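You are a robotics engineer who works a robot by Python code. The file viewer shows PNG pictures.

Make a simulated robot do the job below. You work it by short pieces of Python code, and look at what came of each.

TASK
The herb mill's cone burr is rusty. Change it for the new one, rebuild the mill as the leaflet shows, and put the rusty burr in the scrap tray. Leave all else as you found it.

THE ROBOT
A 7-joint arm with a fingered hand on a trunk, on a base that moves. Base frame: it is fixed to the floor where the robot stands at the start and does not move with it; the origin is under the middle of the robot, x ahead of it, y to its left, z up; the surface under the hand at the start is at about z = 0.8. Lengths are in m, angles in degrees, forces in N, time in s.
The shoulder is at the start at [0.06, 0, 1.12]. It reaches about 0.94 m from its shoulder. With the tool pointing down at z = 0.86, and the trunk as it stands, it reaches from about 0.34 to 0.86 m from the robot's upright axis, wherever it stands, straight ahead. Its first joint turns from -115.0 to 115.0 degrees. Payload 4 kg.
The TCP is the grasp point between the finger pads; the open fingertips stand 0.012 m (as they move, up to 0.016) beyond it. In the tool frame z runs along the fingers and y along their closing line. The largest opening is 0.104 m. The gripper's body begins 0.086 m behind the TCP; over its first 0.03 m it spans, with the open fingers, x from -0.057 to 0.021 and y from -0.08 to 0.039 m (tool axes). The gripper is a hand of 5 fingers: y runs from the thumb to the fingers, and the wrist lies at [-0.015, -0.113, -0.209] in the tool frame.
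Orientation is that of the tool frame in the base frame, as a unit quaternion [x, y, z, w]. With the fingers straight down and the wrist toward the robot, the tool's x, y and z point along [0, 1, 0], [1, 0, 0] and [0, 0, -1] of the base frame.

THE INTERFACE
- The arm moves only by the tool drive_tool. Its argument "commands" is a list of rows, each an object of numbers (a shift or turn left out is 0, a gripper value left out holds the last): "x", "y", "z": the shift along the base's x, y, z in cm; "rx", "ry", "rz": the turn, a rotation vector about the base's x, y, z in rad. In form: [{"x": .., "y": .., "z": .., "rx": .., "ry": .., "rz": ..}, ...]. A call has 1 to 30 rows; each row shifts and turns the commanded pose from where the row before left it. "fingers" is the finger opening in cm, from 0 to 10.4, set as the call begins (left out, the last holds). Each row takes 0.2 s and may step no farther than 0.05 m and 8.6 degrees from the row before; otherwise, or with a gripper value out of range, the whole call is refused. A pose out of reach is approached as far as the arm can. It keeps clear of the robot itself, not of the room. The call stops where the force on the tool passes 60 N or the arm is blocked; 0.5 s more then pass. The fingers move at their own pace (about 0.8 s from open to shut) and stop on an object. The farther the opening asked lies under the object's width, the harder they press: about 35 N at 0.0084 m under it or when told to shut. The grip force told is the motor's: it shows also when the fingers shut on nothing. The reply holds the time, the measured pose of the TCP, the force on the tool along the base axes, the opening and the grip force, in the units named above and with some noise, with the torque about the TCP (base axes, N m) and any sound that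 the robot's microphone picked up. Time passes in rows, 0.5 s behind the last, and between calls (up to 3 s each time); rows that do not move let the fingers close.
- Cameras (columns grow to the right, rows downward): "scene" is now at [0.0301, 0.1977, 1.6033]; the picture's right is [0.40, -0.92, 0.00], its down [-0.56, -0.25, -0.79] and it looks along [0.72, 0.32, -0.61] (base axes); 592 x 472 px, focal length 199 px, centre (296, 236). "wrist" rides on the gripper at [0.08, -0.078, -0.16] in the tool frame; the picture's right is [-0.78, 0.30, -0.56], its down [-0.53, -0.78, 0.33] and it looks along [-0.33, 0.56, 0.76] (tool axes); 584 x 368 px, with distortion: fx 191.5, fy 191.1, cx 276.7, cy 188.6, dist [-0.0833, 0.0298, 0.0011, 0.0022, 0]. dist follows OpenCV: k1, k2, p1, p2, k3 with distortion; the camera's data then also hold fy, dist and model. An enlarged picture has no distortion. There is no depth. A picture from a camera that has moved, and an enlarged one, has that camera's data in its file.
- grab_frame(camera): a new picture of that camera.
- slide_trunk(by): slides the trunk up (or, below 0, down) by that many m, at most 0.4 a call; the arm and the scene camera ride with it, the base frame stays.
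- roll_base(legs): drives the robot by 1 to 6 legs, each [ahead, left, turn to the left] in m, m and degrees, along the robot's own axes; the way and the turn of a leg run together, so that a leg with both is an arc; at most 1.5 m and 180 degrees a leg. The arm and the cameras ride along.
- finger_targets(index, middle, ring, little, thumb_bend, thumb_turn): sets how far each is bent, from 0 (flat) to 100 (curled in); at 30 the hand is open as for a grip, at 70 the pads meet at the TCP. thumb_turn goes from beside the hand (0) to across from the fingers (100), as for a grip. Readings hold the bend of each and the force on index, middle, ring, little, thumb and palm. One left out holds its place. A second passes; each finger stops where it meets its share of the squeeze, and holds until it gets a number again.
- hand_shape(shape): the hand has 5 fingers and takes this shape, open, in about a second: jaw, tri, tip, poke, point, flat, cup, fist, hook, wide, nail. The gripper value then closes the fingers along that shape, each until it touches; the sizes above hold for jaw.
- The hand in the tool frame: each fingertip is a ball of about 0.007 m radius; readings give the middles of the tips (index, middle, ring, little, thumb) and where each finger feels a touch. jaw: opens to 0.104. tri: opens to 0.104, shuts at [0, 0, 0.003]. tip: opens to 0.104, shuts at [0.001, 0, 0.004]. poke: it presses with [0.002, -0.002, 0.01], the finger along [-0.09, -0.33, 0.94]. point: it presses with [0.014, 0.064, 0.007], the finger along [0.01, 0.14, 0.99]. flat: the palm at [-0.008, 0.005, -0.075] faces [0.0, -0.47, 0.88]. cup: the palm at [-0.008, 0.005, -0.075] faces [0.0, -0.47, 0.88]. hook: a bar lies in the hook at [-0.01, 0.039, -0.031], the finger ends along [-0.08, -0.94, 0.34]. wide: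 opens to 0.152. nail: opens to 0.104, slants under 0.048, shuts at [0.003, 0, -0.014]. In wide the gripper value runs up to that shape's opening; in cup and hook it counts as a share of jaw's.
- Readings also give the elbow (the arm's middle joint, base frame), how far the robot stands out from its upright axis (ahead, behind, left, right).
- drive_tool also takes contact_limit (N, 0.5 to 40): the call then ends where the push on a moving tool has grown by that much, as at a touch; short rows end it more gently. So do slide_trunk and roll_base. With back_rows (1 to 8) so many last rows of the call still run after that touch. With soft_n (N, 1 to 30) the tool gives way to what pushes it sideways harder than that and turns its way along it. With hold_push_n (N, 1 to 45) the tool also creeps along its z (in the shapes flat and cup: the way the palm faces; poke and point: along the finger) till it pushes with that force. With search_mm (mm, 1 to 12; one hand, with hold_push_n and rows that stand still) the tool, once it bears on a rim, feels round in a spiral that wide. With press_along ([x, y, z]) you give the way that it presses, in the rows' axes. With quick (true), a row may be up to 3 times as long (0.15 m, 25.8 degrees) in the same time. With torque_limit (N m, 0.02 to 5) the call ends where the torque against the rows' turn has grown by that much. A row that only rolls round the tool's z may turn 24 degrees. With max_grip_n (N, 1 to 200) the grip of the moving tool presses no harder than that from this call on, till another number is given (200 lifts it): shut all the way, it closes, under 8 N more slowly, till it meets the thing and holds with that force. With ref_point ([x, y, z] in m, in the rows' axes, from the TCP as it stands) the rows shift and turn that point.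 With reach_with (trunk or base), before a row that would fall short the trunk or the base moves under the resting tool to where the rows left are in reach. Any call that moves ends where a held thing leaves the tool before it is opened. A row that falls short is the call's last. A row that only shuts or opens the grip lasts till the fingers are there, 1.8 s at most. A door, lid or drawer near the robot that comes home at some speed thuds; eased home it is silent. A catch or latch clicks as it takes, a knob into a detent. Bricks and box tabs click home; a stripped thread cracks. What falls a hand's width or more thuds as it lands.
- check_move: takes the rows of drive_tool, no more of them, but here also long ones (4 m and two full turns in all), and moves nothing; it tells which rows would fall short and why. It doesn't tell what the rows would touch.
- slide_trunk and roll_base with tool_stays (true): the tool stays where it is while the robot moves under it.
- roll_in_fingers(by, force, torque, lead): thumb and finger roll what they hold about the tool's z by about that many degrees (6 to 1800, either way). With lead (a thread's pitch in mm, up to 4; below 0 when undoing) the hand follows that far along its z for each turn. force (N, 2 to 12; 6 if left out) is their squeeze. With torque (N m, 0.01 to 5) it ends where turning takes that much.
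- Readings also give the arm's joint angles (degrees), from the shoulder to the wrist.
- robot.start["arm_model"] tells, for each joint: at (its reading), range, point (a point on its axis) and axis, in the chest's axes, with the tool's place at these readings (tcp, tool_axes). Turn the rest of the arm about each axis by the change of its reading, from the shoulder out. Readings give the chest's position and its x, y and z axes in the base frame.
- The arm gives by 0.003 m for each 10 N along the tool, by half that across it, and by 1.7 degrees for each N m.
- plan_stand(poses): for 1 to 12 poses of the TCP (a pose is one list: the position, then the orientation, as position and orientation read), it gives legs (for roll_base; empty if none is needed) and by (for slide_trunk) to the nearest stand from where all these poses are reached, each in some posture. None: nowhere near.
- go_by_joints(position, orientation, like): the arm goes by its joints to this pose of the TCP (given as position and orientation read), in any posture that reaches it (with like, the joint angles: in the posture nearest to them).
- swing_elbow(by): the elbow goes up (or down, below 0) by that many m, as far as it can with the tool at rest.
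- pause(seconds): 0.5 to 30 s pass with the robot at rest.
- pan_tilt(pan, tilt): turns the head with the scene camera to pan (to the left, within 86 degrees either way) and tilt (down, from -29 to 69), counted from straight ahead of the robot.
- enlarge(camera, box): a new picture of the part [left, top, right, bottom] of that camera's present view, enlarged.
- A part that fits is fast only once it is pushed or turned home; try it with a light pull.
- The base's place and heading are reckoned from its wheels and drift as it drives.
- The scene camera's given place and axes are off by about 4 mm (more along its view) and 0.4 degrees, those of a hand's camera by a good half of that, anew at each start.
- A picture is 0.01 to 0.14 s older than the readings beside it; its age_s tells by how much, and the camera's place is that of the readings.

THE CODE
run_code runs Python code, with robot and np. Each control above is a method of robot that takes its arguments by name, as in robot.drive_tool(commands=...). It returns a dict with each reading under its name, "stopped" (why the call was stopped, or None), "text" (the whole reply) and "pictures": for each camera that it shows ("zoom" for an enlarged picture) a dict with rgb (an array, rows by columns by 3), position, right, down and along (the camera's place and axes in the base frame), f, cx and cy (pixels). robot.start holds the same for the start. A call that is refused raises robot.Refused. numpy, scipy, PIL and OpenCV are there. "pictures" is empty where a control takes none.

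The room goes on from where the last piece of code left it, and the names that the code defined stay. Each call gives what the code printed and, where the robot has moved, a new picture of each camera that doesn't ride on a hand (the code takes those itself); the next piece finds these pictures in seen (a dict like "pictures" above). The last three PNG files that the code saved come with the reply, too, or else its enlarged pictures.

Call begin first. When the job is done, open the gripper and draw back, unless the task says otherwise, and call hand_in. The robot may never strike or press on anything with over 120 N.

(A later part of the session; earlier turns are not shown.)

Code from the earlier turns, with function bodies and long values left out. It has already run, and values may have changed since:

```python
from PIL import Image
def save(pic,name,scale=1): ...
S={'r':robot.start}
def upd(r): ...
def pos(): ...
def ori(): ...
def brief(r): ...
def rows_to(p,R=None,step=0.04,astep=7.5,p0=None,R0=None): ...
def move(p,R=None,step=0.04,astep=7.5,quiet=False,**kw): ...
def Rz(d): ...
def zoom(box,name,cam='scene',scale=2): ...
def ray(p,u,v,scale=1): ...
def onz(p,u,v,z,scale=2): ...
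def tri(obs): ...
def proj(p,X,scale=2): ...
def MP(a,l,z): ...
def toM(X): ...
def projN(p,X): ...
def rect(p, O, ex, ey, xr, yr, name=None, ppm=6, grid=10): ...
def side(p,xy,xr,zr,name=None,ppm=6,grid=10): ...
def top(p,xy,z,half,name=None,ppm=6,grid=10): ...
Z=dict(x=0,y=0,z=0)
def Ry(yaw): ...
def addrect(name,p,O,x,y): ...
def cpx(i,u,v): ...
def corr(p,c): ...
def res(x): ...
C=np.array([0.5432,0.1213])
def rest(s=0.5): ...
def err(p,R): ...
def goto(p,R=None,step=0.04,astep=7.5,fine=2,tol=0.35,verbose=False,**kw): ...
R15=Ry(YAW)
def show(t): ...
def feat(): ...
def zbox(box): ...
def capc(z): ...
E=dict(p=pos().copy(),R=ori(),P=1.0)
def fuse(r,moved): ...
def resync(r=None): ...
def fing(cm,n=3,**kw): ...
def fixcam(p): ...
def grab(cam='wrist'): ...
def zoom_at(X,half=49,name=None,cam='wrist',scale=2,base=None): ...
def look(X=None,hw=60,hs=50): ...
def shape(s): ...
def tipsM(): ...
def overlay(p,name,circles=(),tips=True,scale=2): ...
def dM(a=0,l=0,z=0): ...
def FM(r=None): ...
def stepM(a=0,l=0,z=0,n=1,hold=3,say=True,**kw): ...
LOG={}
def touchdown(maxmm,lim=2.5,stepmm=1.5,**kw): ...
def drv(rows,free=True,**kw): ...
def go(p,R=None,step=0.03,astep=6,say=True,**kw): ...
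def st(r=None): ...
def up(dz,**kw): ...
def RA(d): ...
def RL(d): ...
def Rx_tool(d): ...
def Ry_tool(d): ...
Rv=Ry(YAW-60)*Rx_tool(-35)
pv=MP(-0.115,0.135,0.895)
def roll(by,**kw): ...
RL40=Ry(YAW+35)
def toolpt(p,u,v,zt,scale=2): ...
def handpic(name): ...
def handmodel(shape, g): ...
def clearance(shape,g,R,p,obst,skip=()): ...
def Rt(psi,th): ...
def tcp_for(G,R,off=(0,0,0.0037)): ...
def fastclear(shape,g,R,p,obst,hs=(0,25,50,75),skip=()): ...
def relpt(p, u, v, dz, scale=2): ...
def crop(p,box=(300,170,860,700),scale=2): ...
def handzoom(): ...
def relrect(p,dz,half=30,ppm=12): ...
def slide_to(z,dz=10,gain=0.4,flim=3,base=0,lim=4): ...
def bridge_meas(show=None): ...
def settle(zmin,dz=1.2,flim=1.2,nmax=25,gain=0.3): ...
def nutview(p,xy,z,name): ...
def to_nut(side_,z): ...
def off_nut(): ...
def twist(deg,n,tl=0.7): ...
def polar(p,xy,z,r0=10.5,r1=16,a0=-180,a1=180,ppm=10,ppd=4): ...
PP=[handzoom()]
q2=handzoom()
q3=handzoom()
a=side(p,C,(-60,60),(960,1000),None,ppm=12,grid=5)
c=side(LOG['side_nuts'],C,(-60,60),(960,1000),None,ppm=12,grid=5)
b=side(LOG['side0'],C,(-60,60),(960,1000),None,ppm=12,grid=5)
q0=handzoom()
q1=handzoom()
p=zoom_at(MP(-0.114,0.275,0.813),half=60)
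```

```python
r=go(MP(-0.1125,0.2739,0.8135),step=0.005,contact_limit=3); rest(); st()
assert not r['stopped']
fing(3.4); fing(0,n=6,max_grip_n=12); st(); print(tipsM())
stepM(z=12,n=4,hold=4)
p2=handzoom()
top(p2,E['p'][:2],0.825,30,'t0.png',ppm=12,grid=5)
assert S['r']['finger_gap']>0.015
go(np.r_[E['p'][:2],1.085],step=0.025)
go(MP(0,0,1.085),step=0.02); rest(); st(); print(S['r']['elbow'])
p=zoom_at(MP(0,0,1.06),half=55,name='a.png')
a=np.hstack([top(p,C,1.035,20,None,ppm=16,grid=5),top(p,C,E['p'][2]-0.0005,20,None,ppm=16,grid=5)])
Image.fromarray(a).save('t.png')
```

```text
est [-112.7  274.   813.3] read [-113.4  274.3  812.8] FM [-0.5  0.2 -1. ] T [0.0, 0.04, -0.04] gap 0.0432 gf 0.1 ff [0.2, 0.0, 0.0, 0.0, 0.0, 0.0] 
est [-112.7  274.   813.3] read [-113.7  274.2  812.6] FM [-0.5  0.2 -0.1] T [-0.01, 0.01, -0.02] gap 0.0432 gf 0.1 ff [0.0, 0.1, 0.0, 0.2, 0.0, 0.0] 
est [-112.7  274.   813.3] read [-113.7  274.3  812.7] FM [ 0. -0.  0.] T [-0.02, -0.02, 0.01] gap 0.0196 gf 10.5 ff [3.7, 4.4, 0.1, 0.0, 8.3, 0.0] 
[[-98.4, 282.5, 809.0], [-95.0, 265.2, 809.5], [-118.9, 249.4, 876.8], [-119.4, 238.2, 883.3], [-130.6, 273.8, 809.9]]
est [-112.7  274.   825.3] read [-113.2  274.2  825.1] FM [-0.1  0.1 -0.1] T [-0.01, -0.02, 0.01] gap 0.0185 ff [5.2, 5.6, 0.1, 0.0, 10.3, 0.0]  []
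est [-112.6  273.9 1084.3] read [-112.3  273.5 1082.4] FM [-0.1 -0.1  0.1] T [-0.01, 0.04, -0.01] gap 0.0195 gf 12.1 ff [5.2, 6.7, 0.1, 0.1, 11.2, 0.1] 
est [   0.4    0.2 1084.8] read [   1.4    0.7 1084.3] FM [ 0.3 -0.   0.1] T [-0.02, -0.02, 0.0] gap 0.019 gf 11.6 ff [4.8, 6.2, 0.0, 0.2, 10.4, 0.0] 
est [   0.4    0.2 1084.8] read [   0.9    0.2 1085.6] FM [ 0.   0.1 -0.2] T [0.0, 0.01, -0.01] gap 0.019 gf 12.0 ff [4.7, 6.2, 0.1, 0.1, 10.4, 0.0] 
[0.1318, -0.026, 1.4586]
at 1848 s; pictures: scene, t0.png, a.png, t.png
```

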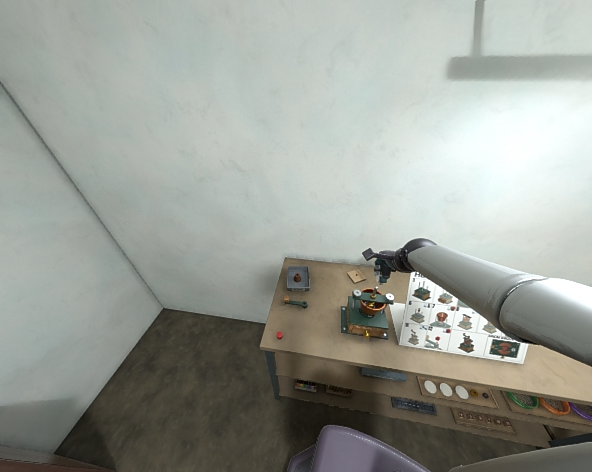

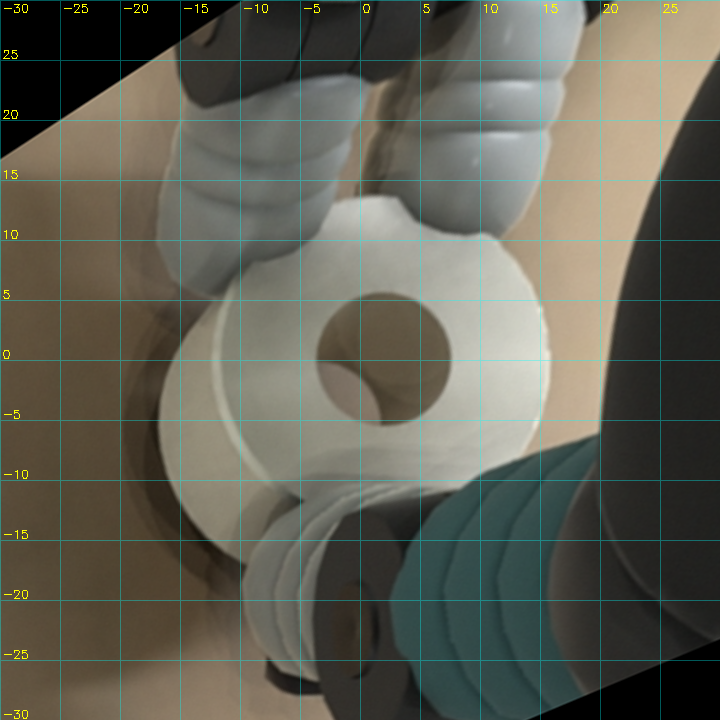

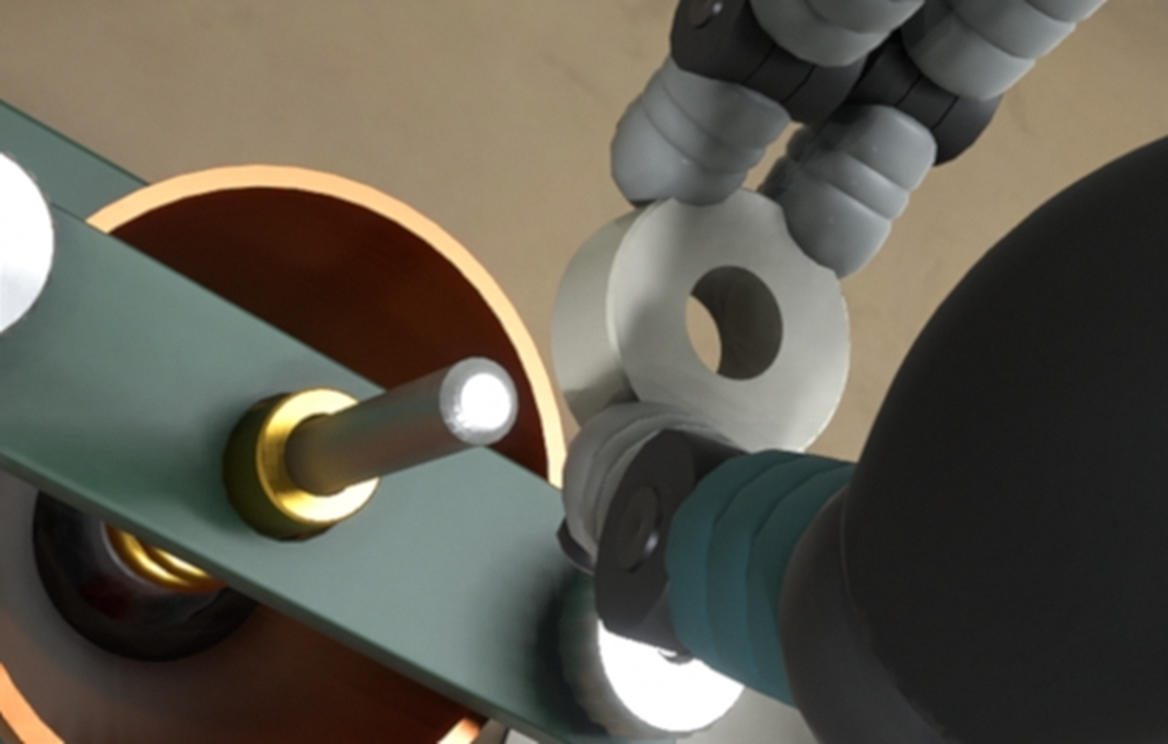

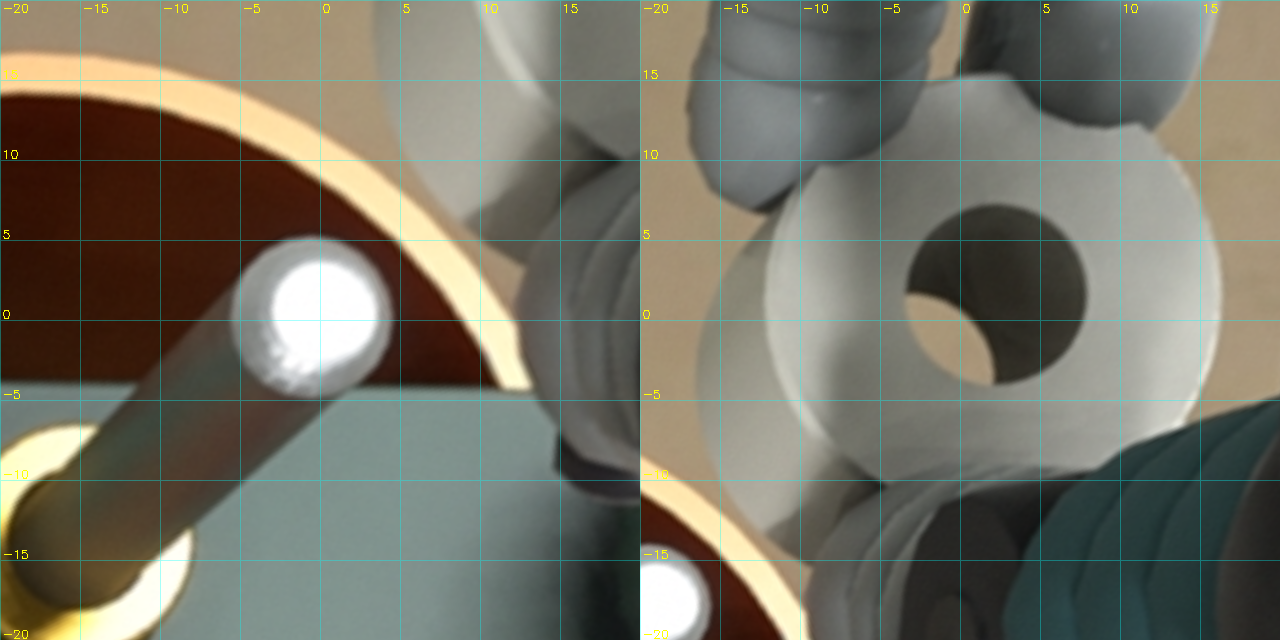

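```python
stepM(a=-0.8,l=1.9,hold=4)
p=zoom_at(MP(0,0,1.06),half=55)
a=np.hstack([top(p,C,1.035,20,None,ppm=16,grid=5),top(p,C,E['p'][2],20,None,ppm=16,grid=5)])
Image.fromarray(a).save('t.png')
r=stepM(z=-34,n=8,hold=4,contact_limit=3)
if not r['stopped']: settle(1.036,dz=1.5,flim=1.2)
if FM()[2]<1.0 and E['p'][2]<1.037:
    if slide_to(1.004,dz=8,base=-0.1): settle(0.996,dz=1.0,flim=1.2)
p=zoom_at(E['p'],half=60,name='a.png')
```

```text
est [  -0.4    2.1 1084.8] read [  -1.1    0.9 1085. ] FM [ 0.   0.3 -0.1] T [-0.02, -0.04, -0.01] gap 0.019 ff [4.3, 5.8, 0.0, 0.0, 10.3, 0.1]  []
est [  -0.4    2.1 1050.8] read [  -1.     1.6 1049.5] FM [-0.2  0.1 -0.4] T [-0.01, 0.04, 0.02] gap 0.019 ff [3.9, 6.5, 0.1, 0.1, 10.9, 0.0]  []
est [  -0.4    2.1 1049.3] read [  -0.6    2.5 1048.6] FM [-0.1 -0.  -0.2] T [-0.01, 0.03, 0.05] gap 0.019 ff [4.2, 6.3, 0.1, 0.0, 10.7, 0.0]  []
est [  -0.4    2.1 1047.8] read [  -0.7    2.4 1048.6] FM [ 0.1  0.2 -0.3] T [-0.01, 0.04, -0.02] gap 0.019 ff [4.2, 6.3, 0.1, 0.0, 10.7, 0.0]  []
est [  -0.4    2.1 1046.3] read [  -0.4    2.8 1046.3] FM [ 0.2 -0.4 -0.5] T [0.02, -0.01, 0.0] gap 0.019 ff [4.3, 6.3, 0.0, 0.0, 10.7, 0.0]  []
est [  -0.4    2.1 1044.8] read [  -1.3    1.3 1043.4] FM [-0.1 -0.1  0.1] T [-0.01, -0.01, 0.0] gap 0.0186 ff [5.1, 6.4, 0.0, 0.0, 10.6, 0.1]  []
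est [  -0.4    2.1 1043.3] read [  -0.2    2.  1043.3] FM [ 1.  -0.2  0. ] T [0.02, 0.0, 0.01] gap 0.0186 ff [5.4, 6.7, 0.0, 0.0, 10.6, 0.0]  []
est [  -0.     2.1 1041.8] read [  -0.3    1.9 1041.4] FM [ 0.2 -0.7  0.1] T [-0.01, 0.02, 0.01] gap 0.0186 ff [5.2, 6.8, 0.0, 0.0, 10.5, 0.1]  []
est [  -0.     1.9 1040.3] read [  -0.3    3.5 1039.6] FM [ 1.6 -0.2  0.4] T [0.0, 0.01, 0.0] gap 0.0187 ff [5.5, 6.9, 0.0, 0.1, 10.4, 0.0]  []
est [   0.4    1.9 1038.8] read [  -1.8    2.2 1038.3] FM [ 0.7  0.  -0.3] T [-0.02, -0.03, -0.01] gap 0.0187 ff [5.5, 6.7, 0.1, 0.1, 10.5, 0.1]  []
est [   0.4    1.9 1037.3] read [  -2.2    1.9 1037.6] FM [ 0.2  0.5 -0.3] T [-0.02, 0.01, 0.0] gap 0.0187 ff [5.5, 6.4, 0.1, 0.1, 10.7, 0.0]  []
est [   0.4    1.9 1035.8] read [   0.5   -0.2 1036.4] FM [0.2 0.9 0.2] T [-0.01, 0.01, 0.0] gap 0.0187 ff [5.8, 6.3, 0.0, 0.1, 10.6, 0.0]  []
est [   0.4    2.3 1027.8] read [  -0.6    2.  1027.9] FM [ 0.3 -0.2  0. ] T [0.01, -0.02, 0.03] gap 0.0187 ff [5.5, 6.3, 0.1, 0.0, 10.6, 0.1]  []
est [   0.4    2.3 1019.8] read [  -0.8    1.3 1019. ] FM [-0.1 -0.  -0.1] T [-0.01, -0.02, 0.0] gap 0.0191 ff [5.0, 7.2, 0.0, 0.0, 11.2, 0.1]  []
est [   0.4    2.3 1011.8] read [   0.5    1.1 1011.4] FM [-0.2 -0.1 -0.1] T [0.01, -0.01, -0.04] gap 0.019 ff [4.5, 6.9, 0.1, 0.0, 10.9, 0.1]  []
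est [   0.4    2.3 1004. ] read [  -0.9    1.  1004. ] FM [ 0.   0.1 -0.2] T [0.0, -0.01, 0.01] gap 0.019 ff [4.5, 7.0, 0.0, 0.0, 11.0, 0.0]  []
est [   0.4    2.3 1003. ] read [  -1.2    1.3 1002.9] FM [-0.1 -0.2 -0.2] T [0.01, -0.01, 0.0] gap 0.019 ff [4.5, 6.9, 0.0, 0.0, 11.0, 0.0]  []
est [   0.4    2.3 1002. ] read [  -0.8    1.3 1001.9] FM [-0.2 -0.4  0.1] T [-0.02, 0.0, 0.01] gap 0.019 ff [4.6, 7.0, 0.0, 0.0, 10.9, 0.0]  []
est [   0.4    2.3 1001. ] read [  -0.3    2.9 1001.1] FM [ 0.1  0.1 -0.2] T [-0.03, -0.03, -0.02] gap 0.019 ff [4.5, 7.1, 0.0, 0.1, 10.9, 0.1]  []
est [   0.4    2.3 1000. ] read [ -1.3   1.9 999.7] FM [ 0.1 -0.2  1. ] T [0.0, -0.02, -0.02] gap 0.019 ff [4.5, 7.1, 0.0, 0.1, 11.2, 0.0]  []
est [  0.4   2.3 999. ] read [ -1.3   2.1 999.3] FM [-0.1  0.1  2.5] T [-0.04, -0.01, 0.0] gap 0.019 ff [4.2, 7.8, 0.1, 0.1, 11.6, 0.0]  []
at 1871 s; pictures: scene, t.png, a.png
```

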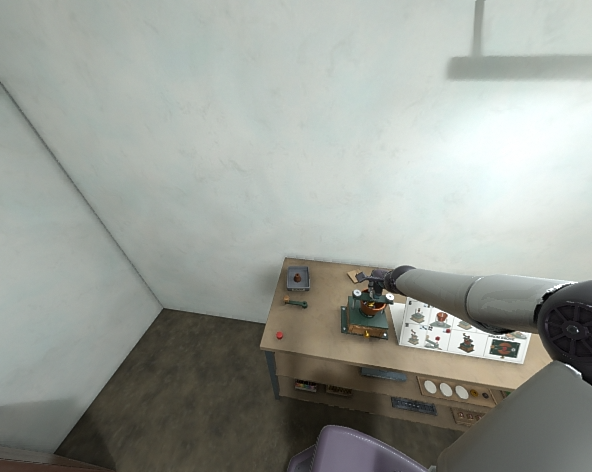

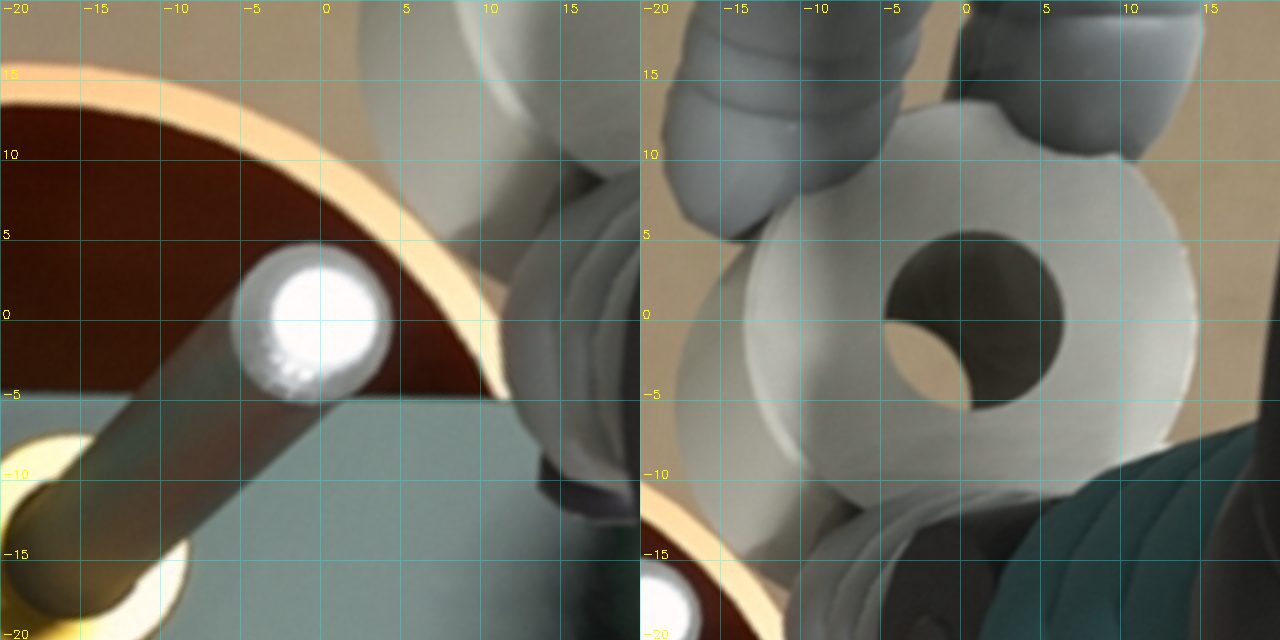

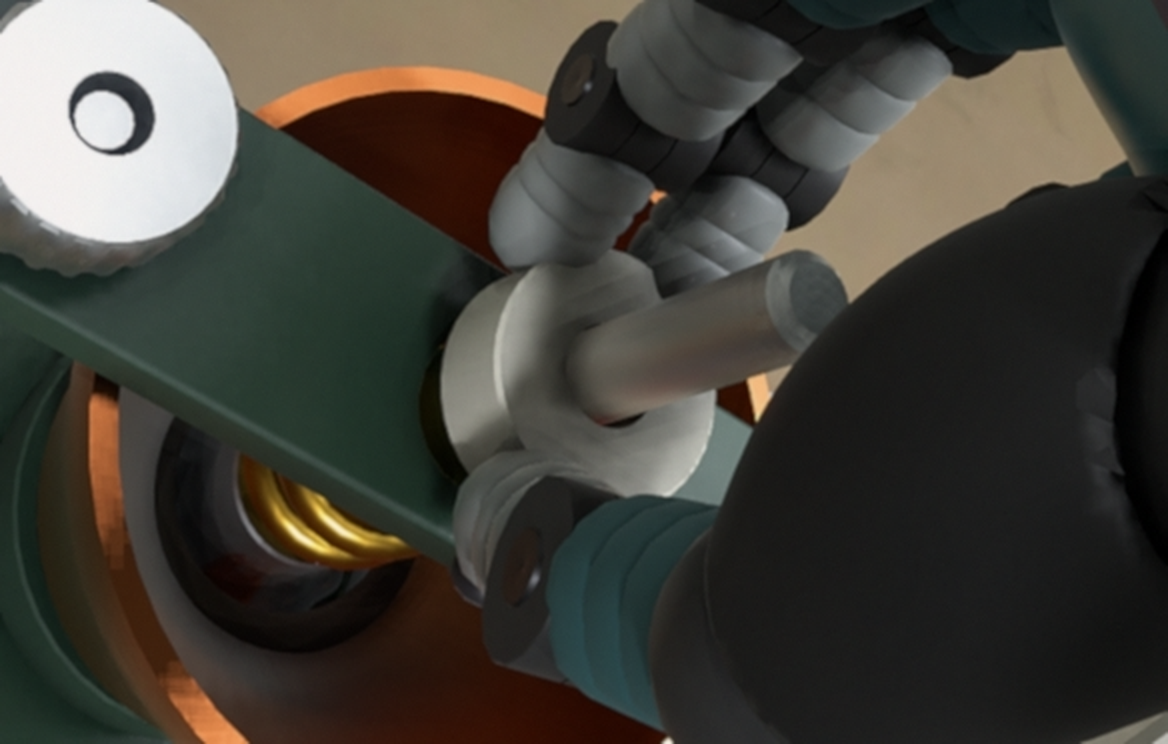

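```python
stepM(z=1.0,hold=2)
fing(4.4,n=5); st()
r=go(E['p']+[0,0,0.03],step=0.005,contact_limit=3)
r=go(np.r_[E['p'][:2],1.075],step=0.01,contact_limit=3)
s=zoom_at(MP(0,0,0.995),half=28,cam='scene',name='c.png')
pc,Rc=LOG['crank_park']; print(toM(pc),np.degrees((Rc*R15.inv()).as_rotvec()))
go(MP(0.0346,0.25,1.07))
go(MP(0.0346,0.25,0.88)); rest(); st(); print(S['r']['elbow'])
pk1=zoom_at(MP(0.035,0.29,0.82),half=90,name='a.png')
save(LOG['crank_take']['pic'],'b.png',2); print(toM(LOG['crank_take']['pic']['tcp']))
```

```text
est [   0.4    2.3 1000. ] read [ -1.6   2.3 999.8] FM [-0.3 -0.2  0.7] T [-0.02, -0.02, 0.02] gap 0.0191 ff [4.0, 7.7, 0.1, 0.0, 11.1, 0.0]  []
est [   0.4    2.3 1000. ] read [ -1.6   2.3 999.8] FM [0.1 0.  0.2] T [0.04, 0.04, 0.02] gap 0.0434 gf 0.0 ff [0.1, 0.0, 0.0, 0.0, 0.0, 0.0] 
est [  -0.3    2.1 1030.1] read [  -1.5    1.8 1030.2] FM [ 0.6  0.2 -0.2] T [0.0, 0.01, -0.02] gap 0.0434 gf 0.0 ff [0.0, 0.1, 0.0, 0.1, 0.1, 0.1] 
est [  -0.5    2.  1074.9] read [  -1.     1.6 1074.7] FM [-0.9 -0.4 -0.7] T [0.01, 0.07, 0.02] gap 0.0434 gf 0.0 ff [0.0, 0.0, 0.0, 0.0, 0.0, 0.0] 
[0.0346 0.2499 0.8178] [-5.7752 -1.4845  0.0089]
est [  34.9  250.1 1070.4] read [  35.7  250.2 1071.2] FM [0.1 0.2 0.1] T [-0.01, -0.02, -0.01] gap 0.0434 gf 0.0 ff [0.0, 0.0, 0.1, 0.0, 0.1, 0.1] 
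est [ 34.6 249.8 879.8] read [ 34.8 249.4 879.4] FM [ 0.2  0.3 -0. ] T [0.06, -0.01, 0.04] gap 0.0434 gf 0.1 ff [0.0, 0.0, 0.0, 0.0, 0.0, 0.0] 
est [ 34.6 249.8 879.8] read [ 34.8 249.5 879.3] FM [ 0.5  0.  -0.1] T [0.0, 0.03, 0.01] gap 0.0434 gf 0.1 ff [0.0, 0.0, 0.1, 0.1, 0.1, 0.1] 
[0.2298, 0.1802, 1.3671]
[-0.0008 -0.0001  1.0636]
at 1883 s; pictures: scene, c.png, a.png, b.png
```

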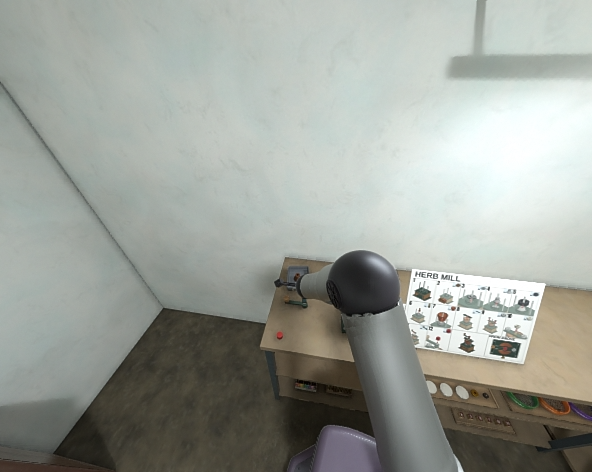

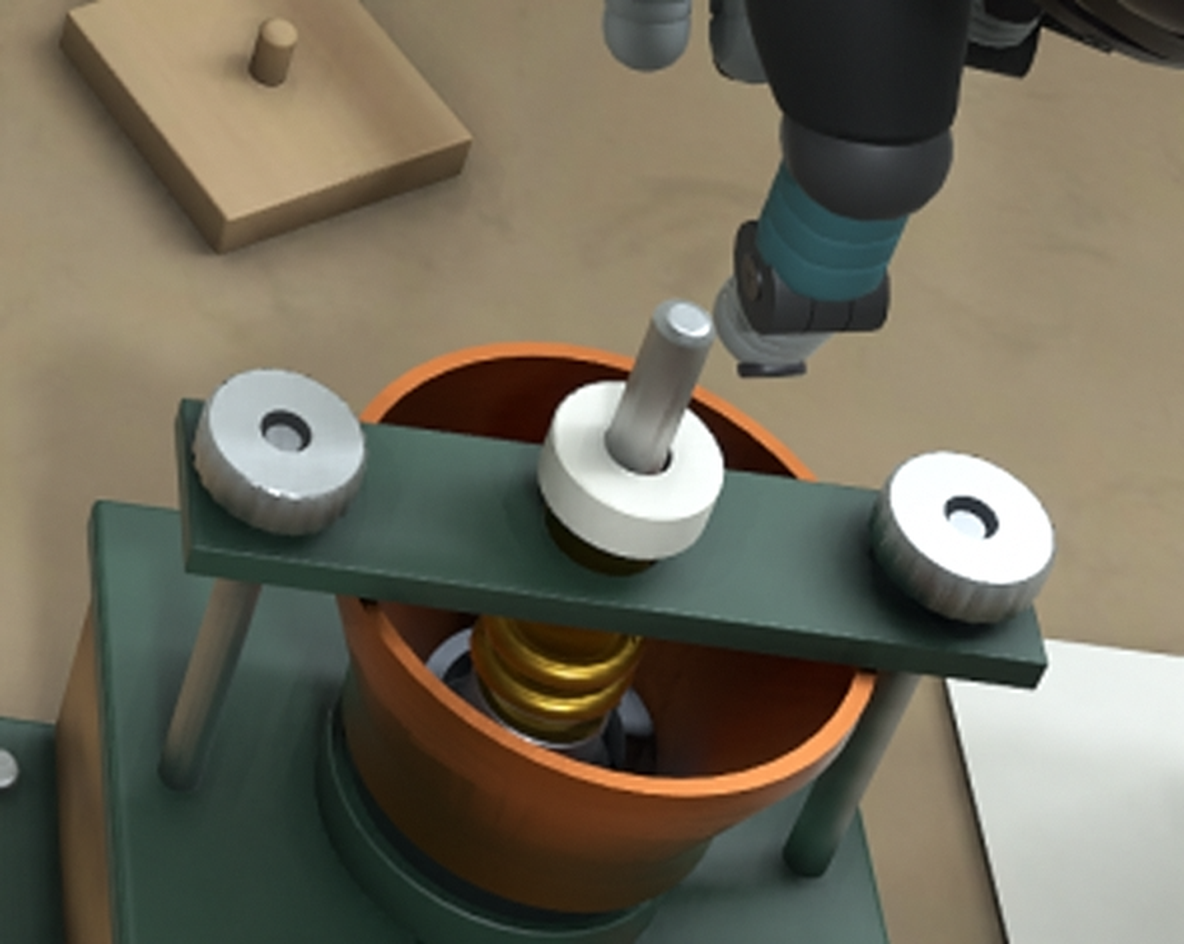

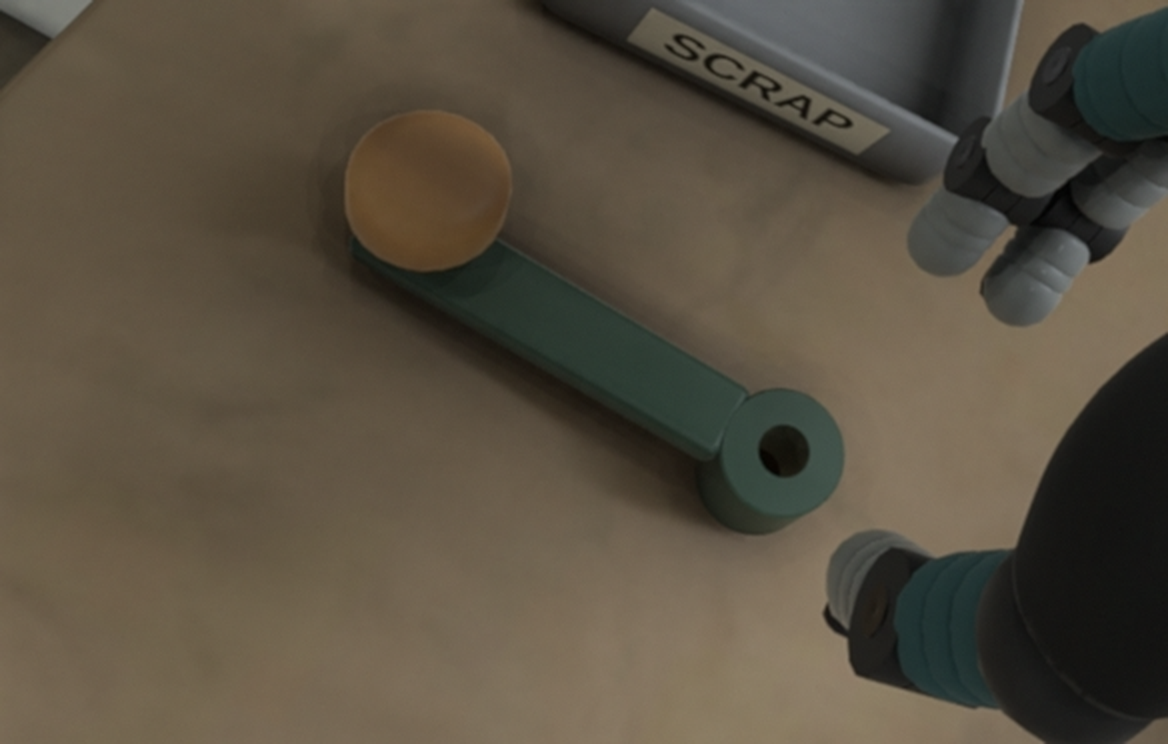

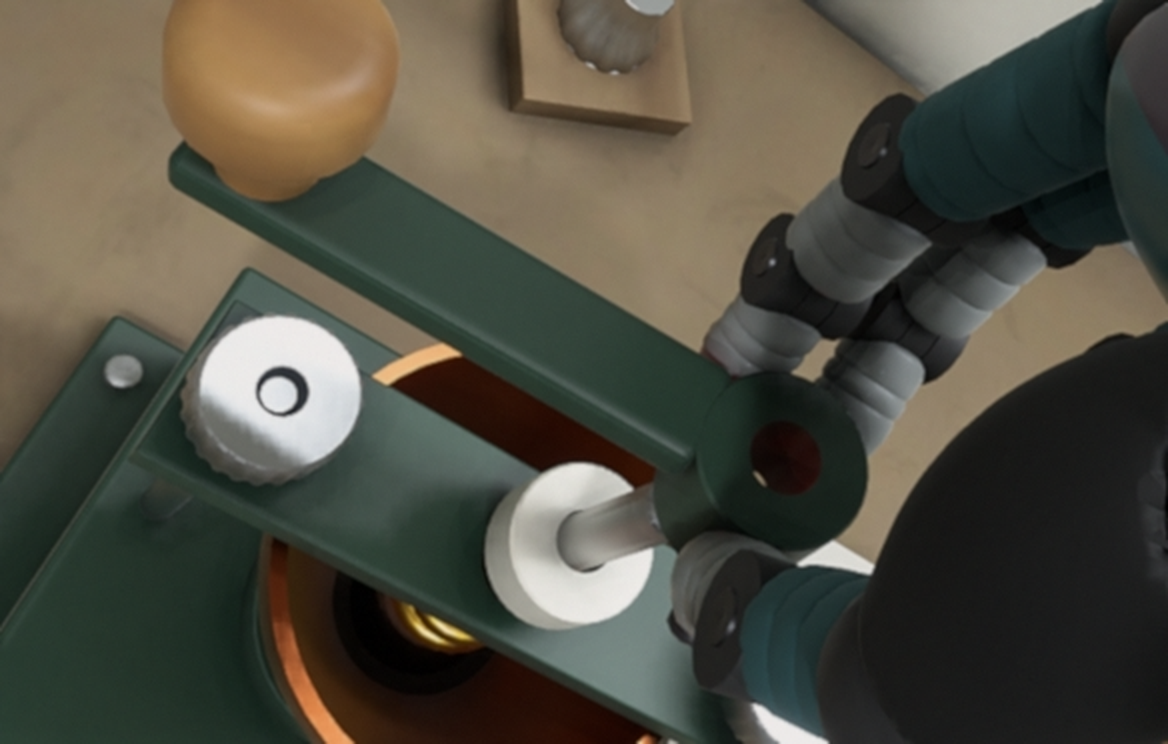

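```python
go(MP(0.0,0.19,0.89)); rest(); 
pk2=zoom_at(MP(0.035,0.29,0.82),half=70,name='a.png')
go(MP(0.0346,0.25,0.88)); rest()
pk1=zoom_at(MP(0.035,0.29,0.82),half=70,name='b.png')
```

```text
est [  0.1 190.3 890.3] read [  0.2 191.2 891.2] FM [-0.  -0.2 -0.2] T [0.01, -0.02, -0.03] gap 0.0434 gf 0.0 ff [0.0, 0.0, 0.1, 0.0, 0.0, 0.0] 
est [ 34.8 250.2 880.2] read [ 35.6 250.7 880.7] FM [ 0.3  0.4 -0.2] T [0.0, 0.0, -0.01] gap 0.0434 gf 0.0 ff [0.0, 0.0, 0.1, 0.0, 0.0, 0.0]
at 1887 s; pictures: scene, a.png, b.png
```

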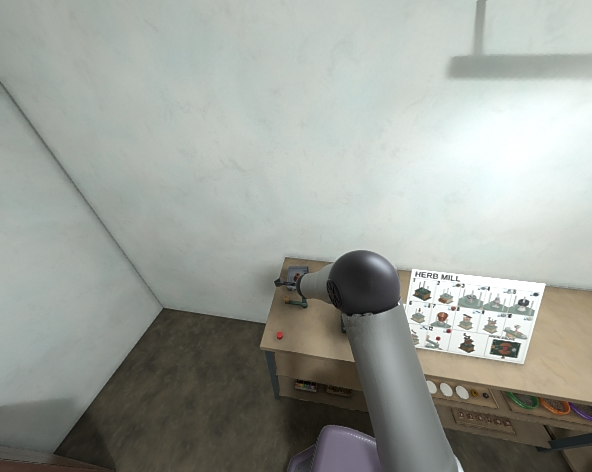

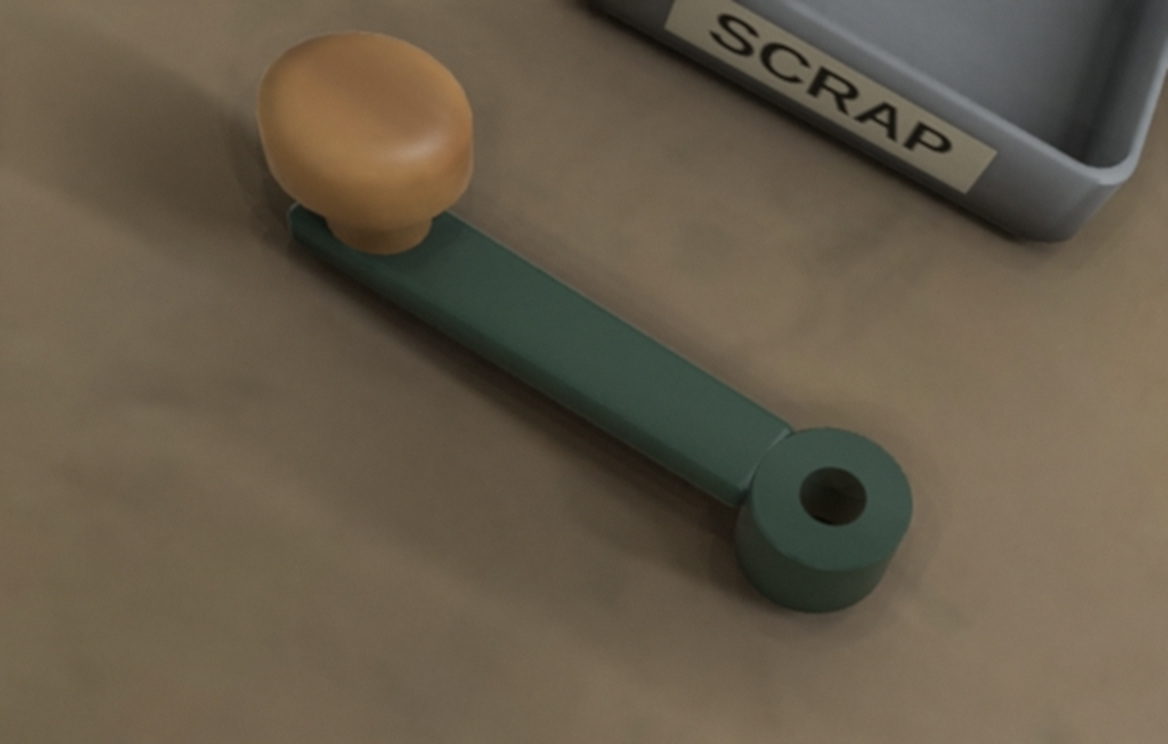

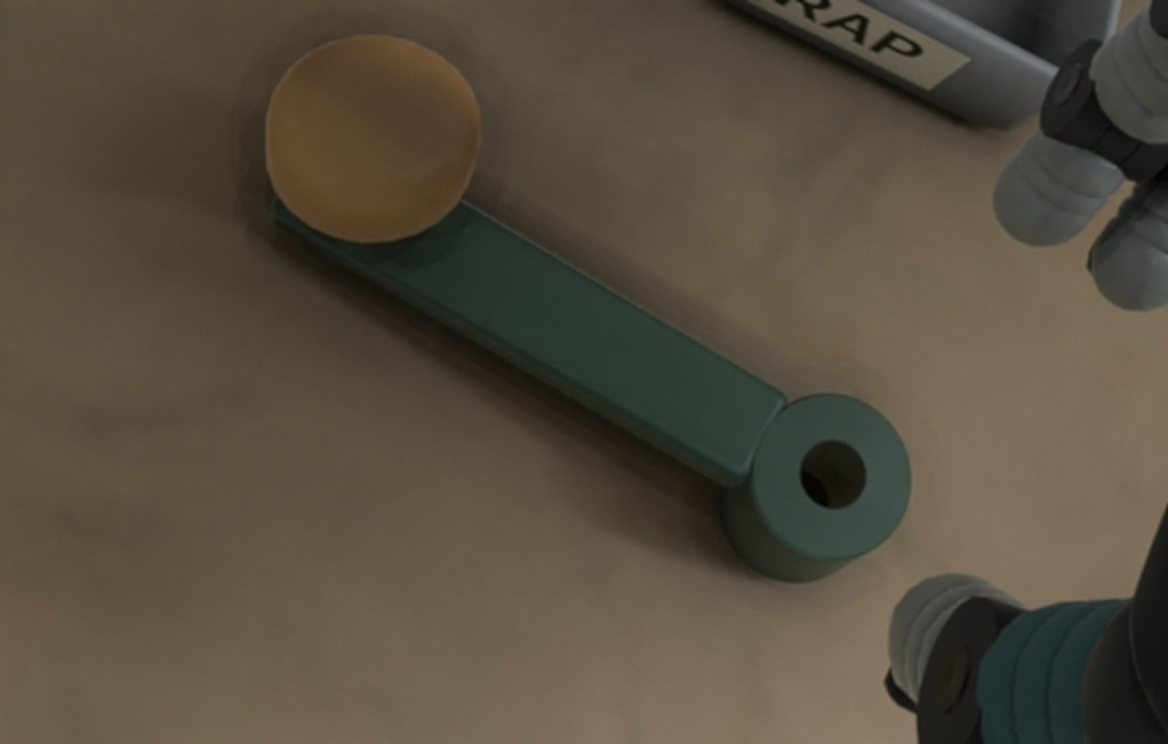

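```python
CK={}
for n,(u1,v1,u2,v2) in dict(H=(833,496,833,474),A1=(741,491,739,475),A2=(790,430,786,398),A3=(291,211,276,202)).items():
    X,e=tri([(pk2,u1,v1,2),(pk1,u2,v2,2)]); CK[n]=toM(X)*1000; print(n,CK[n].round(1),e)
d=CK['A3']-CK['A1']; print('tilt',np.degrees(np.arcsin(d[2]/np.linalg.norm(d))),'yaw',np.degrees(np.arctan2(-d[0],d[1])),np.linalg.norm(d))
```

```text
H [ 35.3 252.5 825.7] [0.0004, 0.0004]
A1 [ 29.8 264.7 821.3] [0.0005, 0.0005]
A2 [ 43.3 263.5 822.3] [0.0003, 0.0003]
A3 [ 36.  340.  811.1] [0.0006, 0.0006]
tilt -7.660098029394205 yaw -4.699494730706854 76.25068624080943
at 1887 s; pictures: none, as the robot has not moved
```

```python
RK=Rz(-4)*RA(-8)*R15
G=MP(0.0368,0.2508,0.8180)
go(G+RK.apply([0,0,-0.035]),RK)
r=go(G,step=0.005,contact_limit=3); rest(); st(); print(tipsM())
def toolview(p,dz,half=30,name=None,ppm=12,grid=5,cx=0):
    R=p['Rtool']; O=p['tcp']+R.apply([cx/1000,0,-dz/1000])
    return rect(p,O,R.apply([-1,0,0]),R.apply([0,1,0]),(-half,half),(-half,half),name,ppm,grid)
def crankpic(): return fixcam(robot.enlarge(camera='wrist',box=CB)['pictures']['zoom'])
b=grab('wrist'); u,v=proj(b,E['p']+E['R'].apply([0.035,0,-0.005]),1); CB=[int(u-95),int(v-60),int(u+95),int(v+60)]
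k0=crankpic(); save(k0,'a.png',2)
toolview(k0,4.7,name='t.png')
```

```text
est [ 36.9 255.6 852.9] read [ 36.1 255.3 854.1] FM [-0.  -0.2 -0.2] T [0.0, -0.03, -0.03] gap 0.0434 gf 0.0 ff [0.1, 0.0, 0.0, 0.0, 0.1, 0.0] 
est [ 36.6 250.5 817.9] read [ 35.6 249.2 817.7] FM [-0.2  0.1  0.5] T [0.03, -0.03, 0.01] gap 0.0434 gf 0.1 ff [0.1, 0.0, 0.1, 0.0, 0.0, 0.0] 
est [ 36.6 250.5 817.9] read [ 35.5 249.4 817.7] FM [-0.2 -0.2  0.1] T [0.01, -0.05, -0.01] gap 0.0434 gf 0.1 ff [0.0, 0.0, 0.1, 0.1, 0.0, 0.1] 
[[65.7, 256.8, 811.4], [65.4, 239.7, 814.9], [28.0, 233.4, 877.5], [27.4, 223.5, 884.0], [5.6, 251.2, 815.6]]
at 1891 s; pictures: scene, a.png, t.png
```

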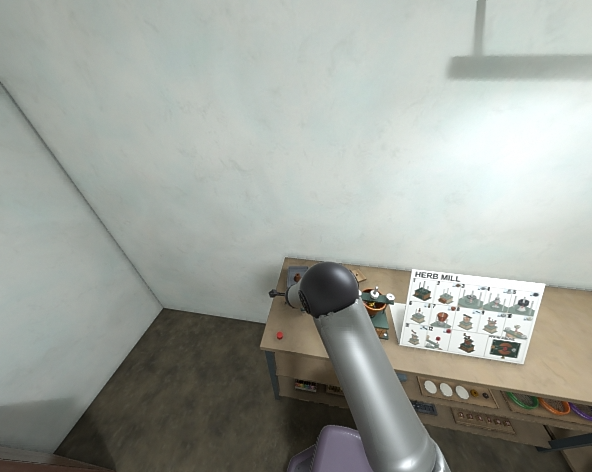

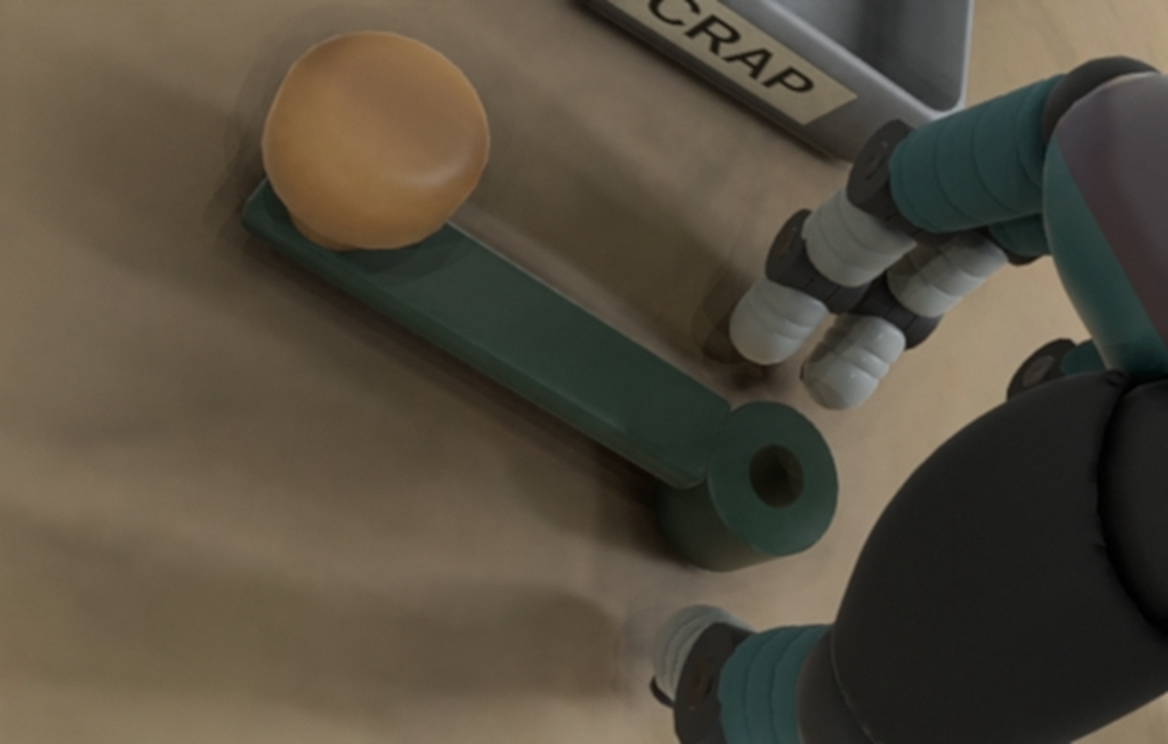

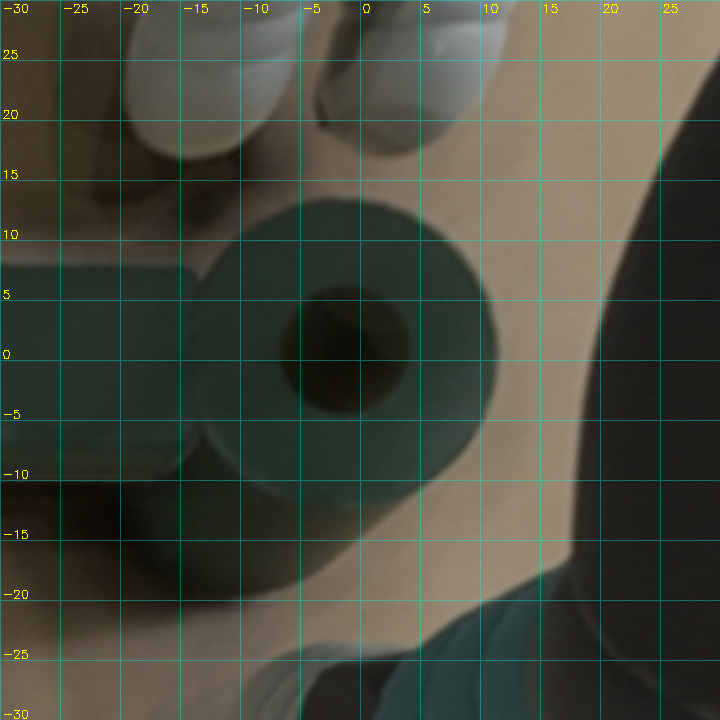

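```python
stepM(a=1.2,l=1.1,z=-0.2,hold=4)
k0=crankpic()
fing(3.2); fing(0,n=7,max_grip_n=18); st(); print(tipsM())
k1=crankpic()
stepM(z=25,n=8,hold=4)
k2=crankpic()
def crankview(p,dz=4.7,name=None):
    R=p['Rtool']; O=p['tcp']+R.apply([0,0,-dz/1000])
    return rect(p,O,R.apply([-1,0,0]),R.apply([0,1,0]),(-105,20),(-22,28),name,8,5)
Image.fromarray(np.vstack([crankview(k) for k in (k0,k1,k2)])).save('t.png')
save(k2,'a.png',2)
```

```text
est [ 37.8 251.6 817.7] read [ 38.1 250.1 817.6] FM [-0.2 -0.1  0. ] T [-0.02, 0.01, -0.02] gap 0.0434 ff [0.0, 0.0, 0.0, 0.0, 0.1, 0.1]  []
est [ 37.8 251.6 817.7] read [ 37.8 250.  817.5] FM [-0.1  0.3  0.1] T [0.02, -0.06, -0.02] gap 0.0193 gf 12.0 ff [4.1, 6.7, 0.0, 0.1, 10.3, 0.0] 
[[52.8, 259.1, 813.4], [52.8, 242.2, 815.4], [29.8, 236.1, 884.3], [28.6, 226.3, 891.5], [19.6, 252.7, 815.0]]
est [ 37.8 251.6 842.7] read [ 37.5 250.9 841.2] FM [-0.4  0.3 -0.7] T [-0.03, 0.01, 0.0] gap 0.0193 ff [6.1, 10.7, 0.1, 0.1, 15.8, 0.0]  []
at 1898 s; pictures: scene, t.png, a.png
```

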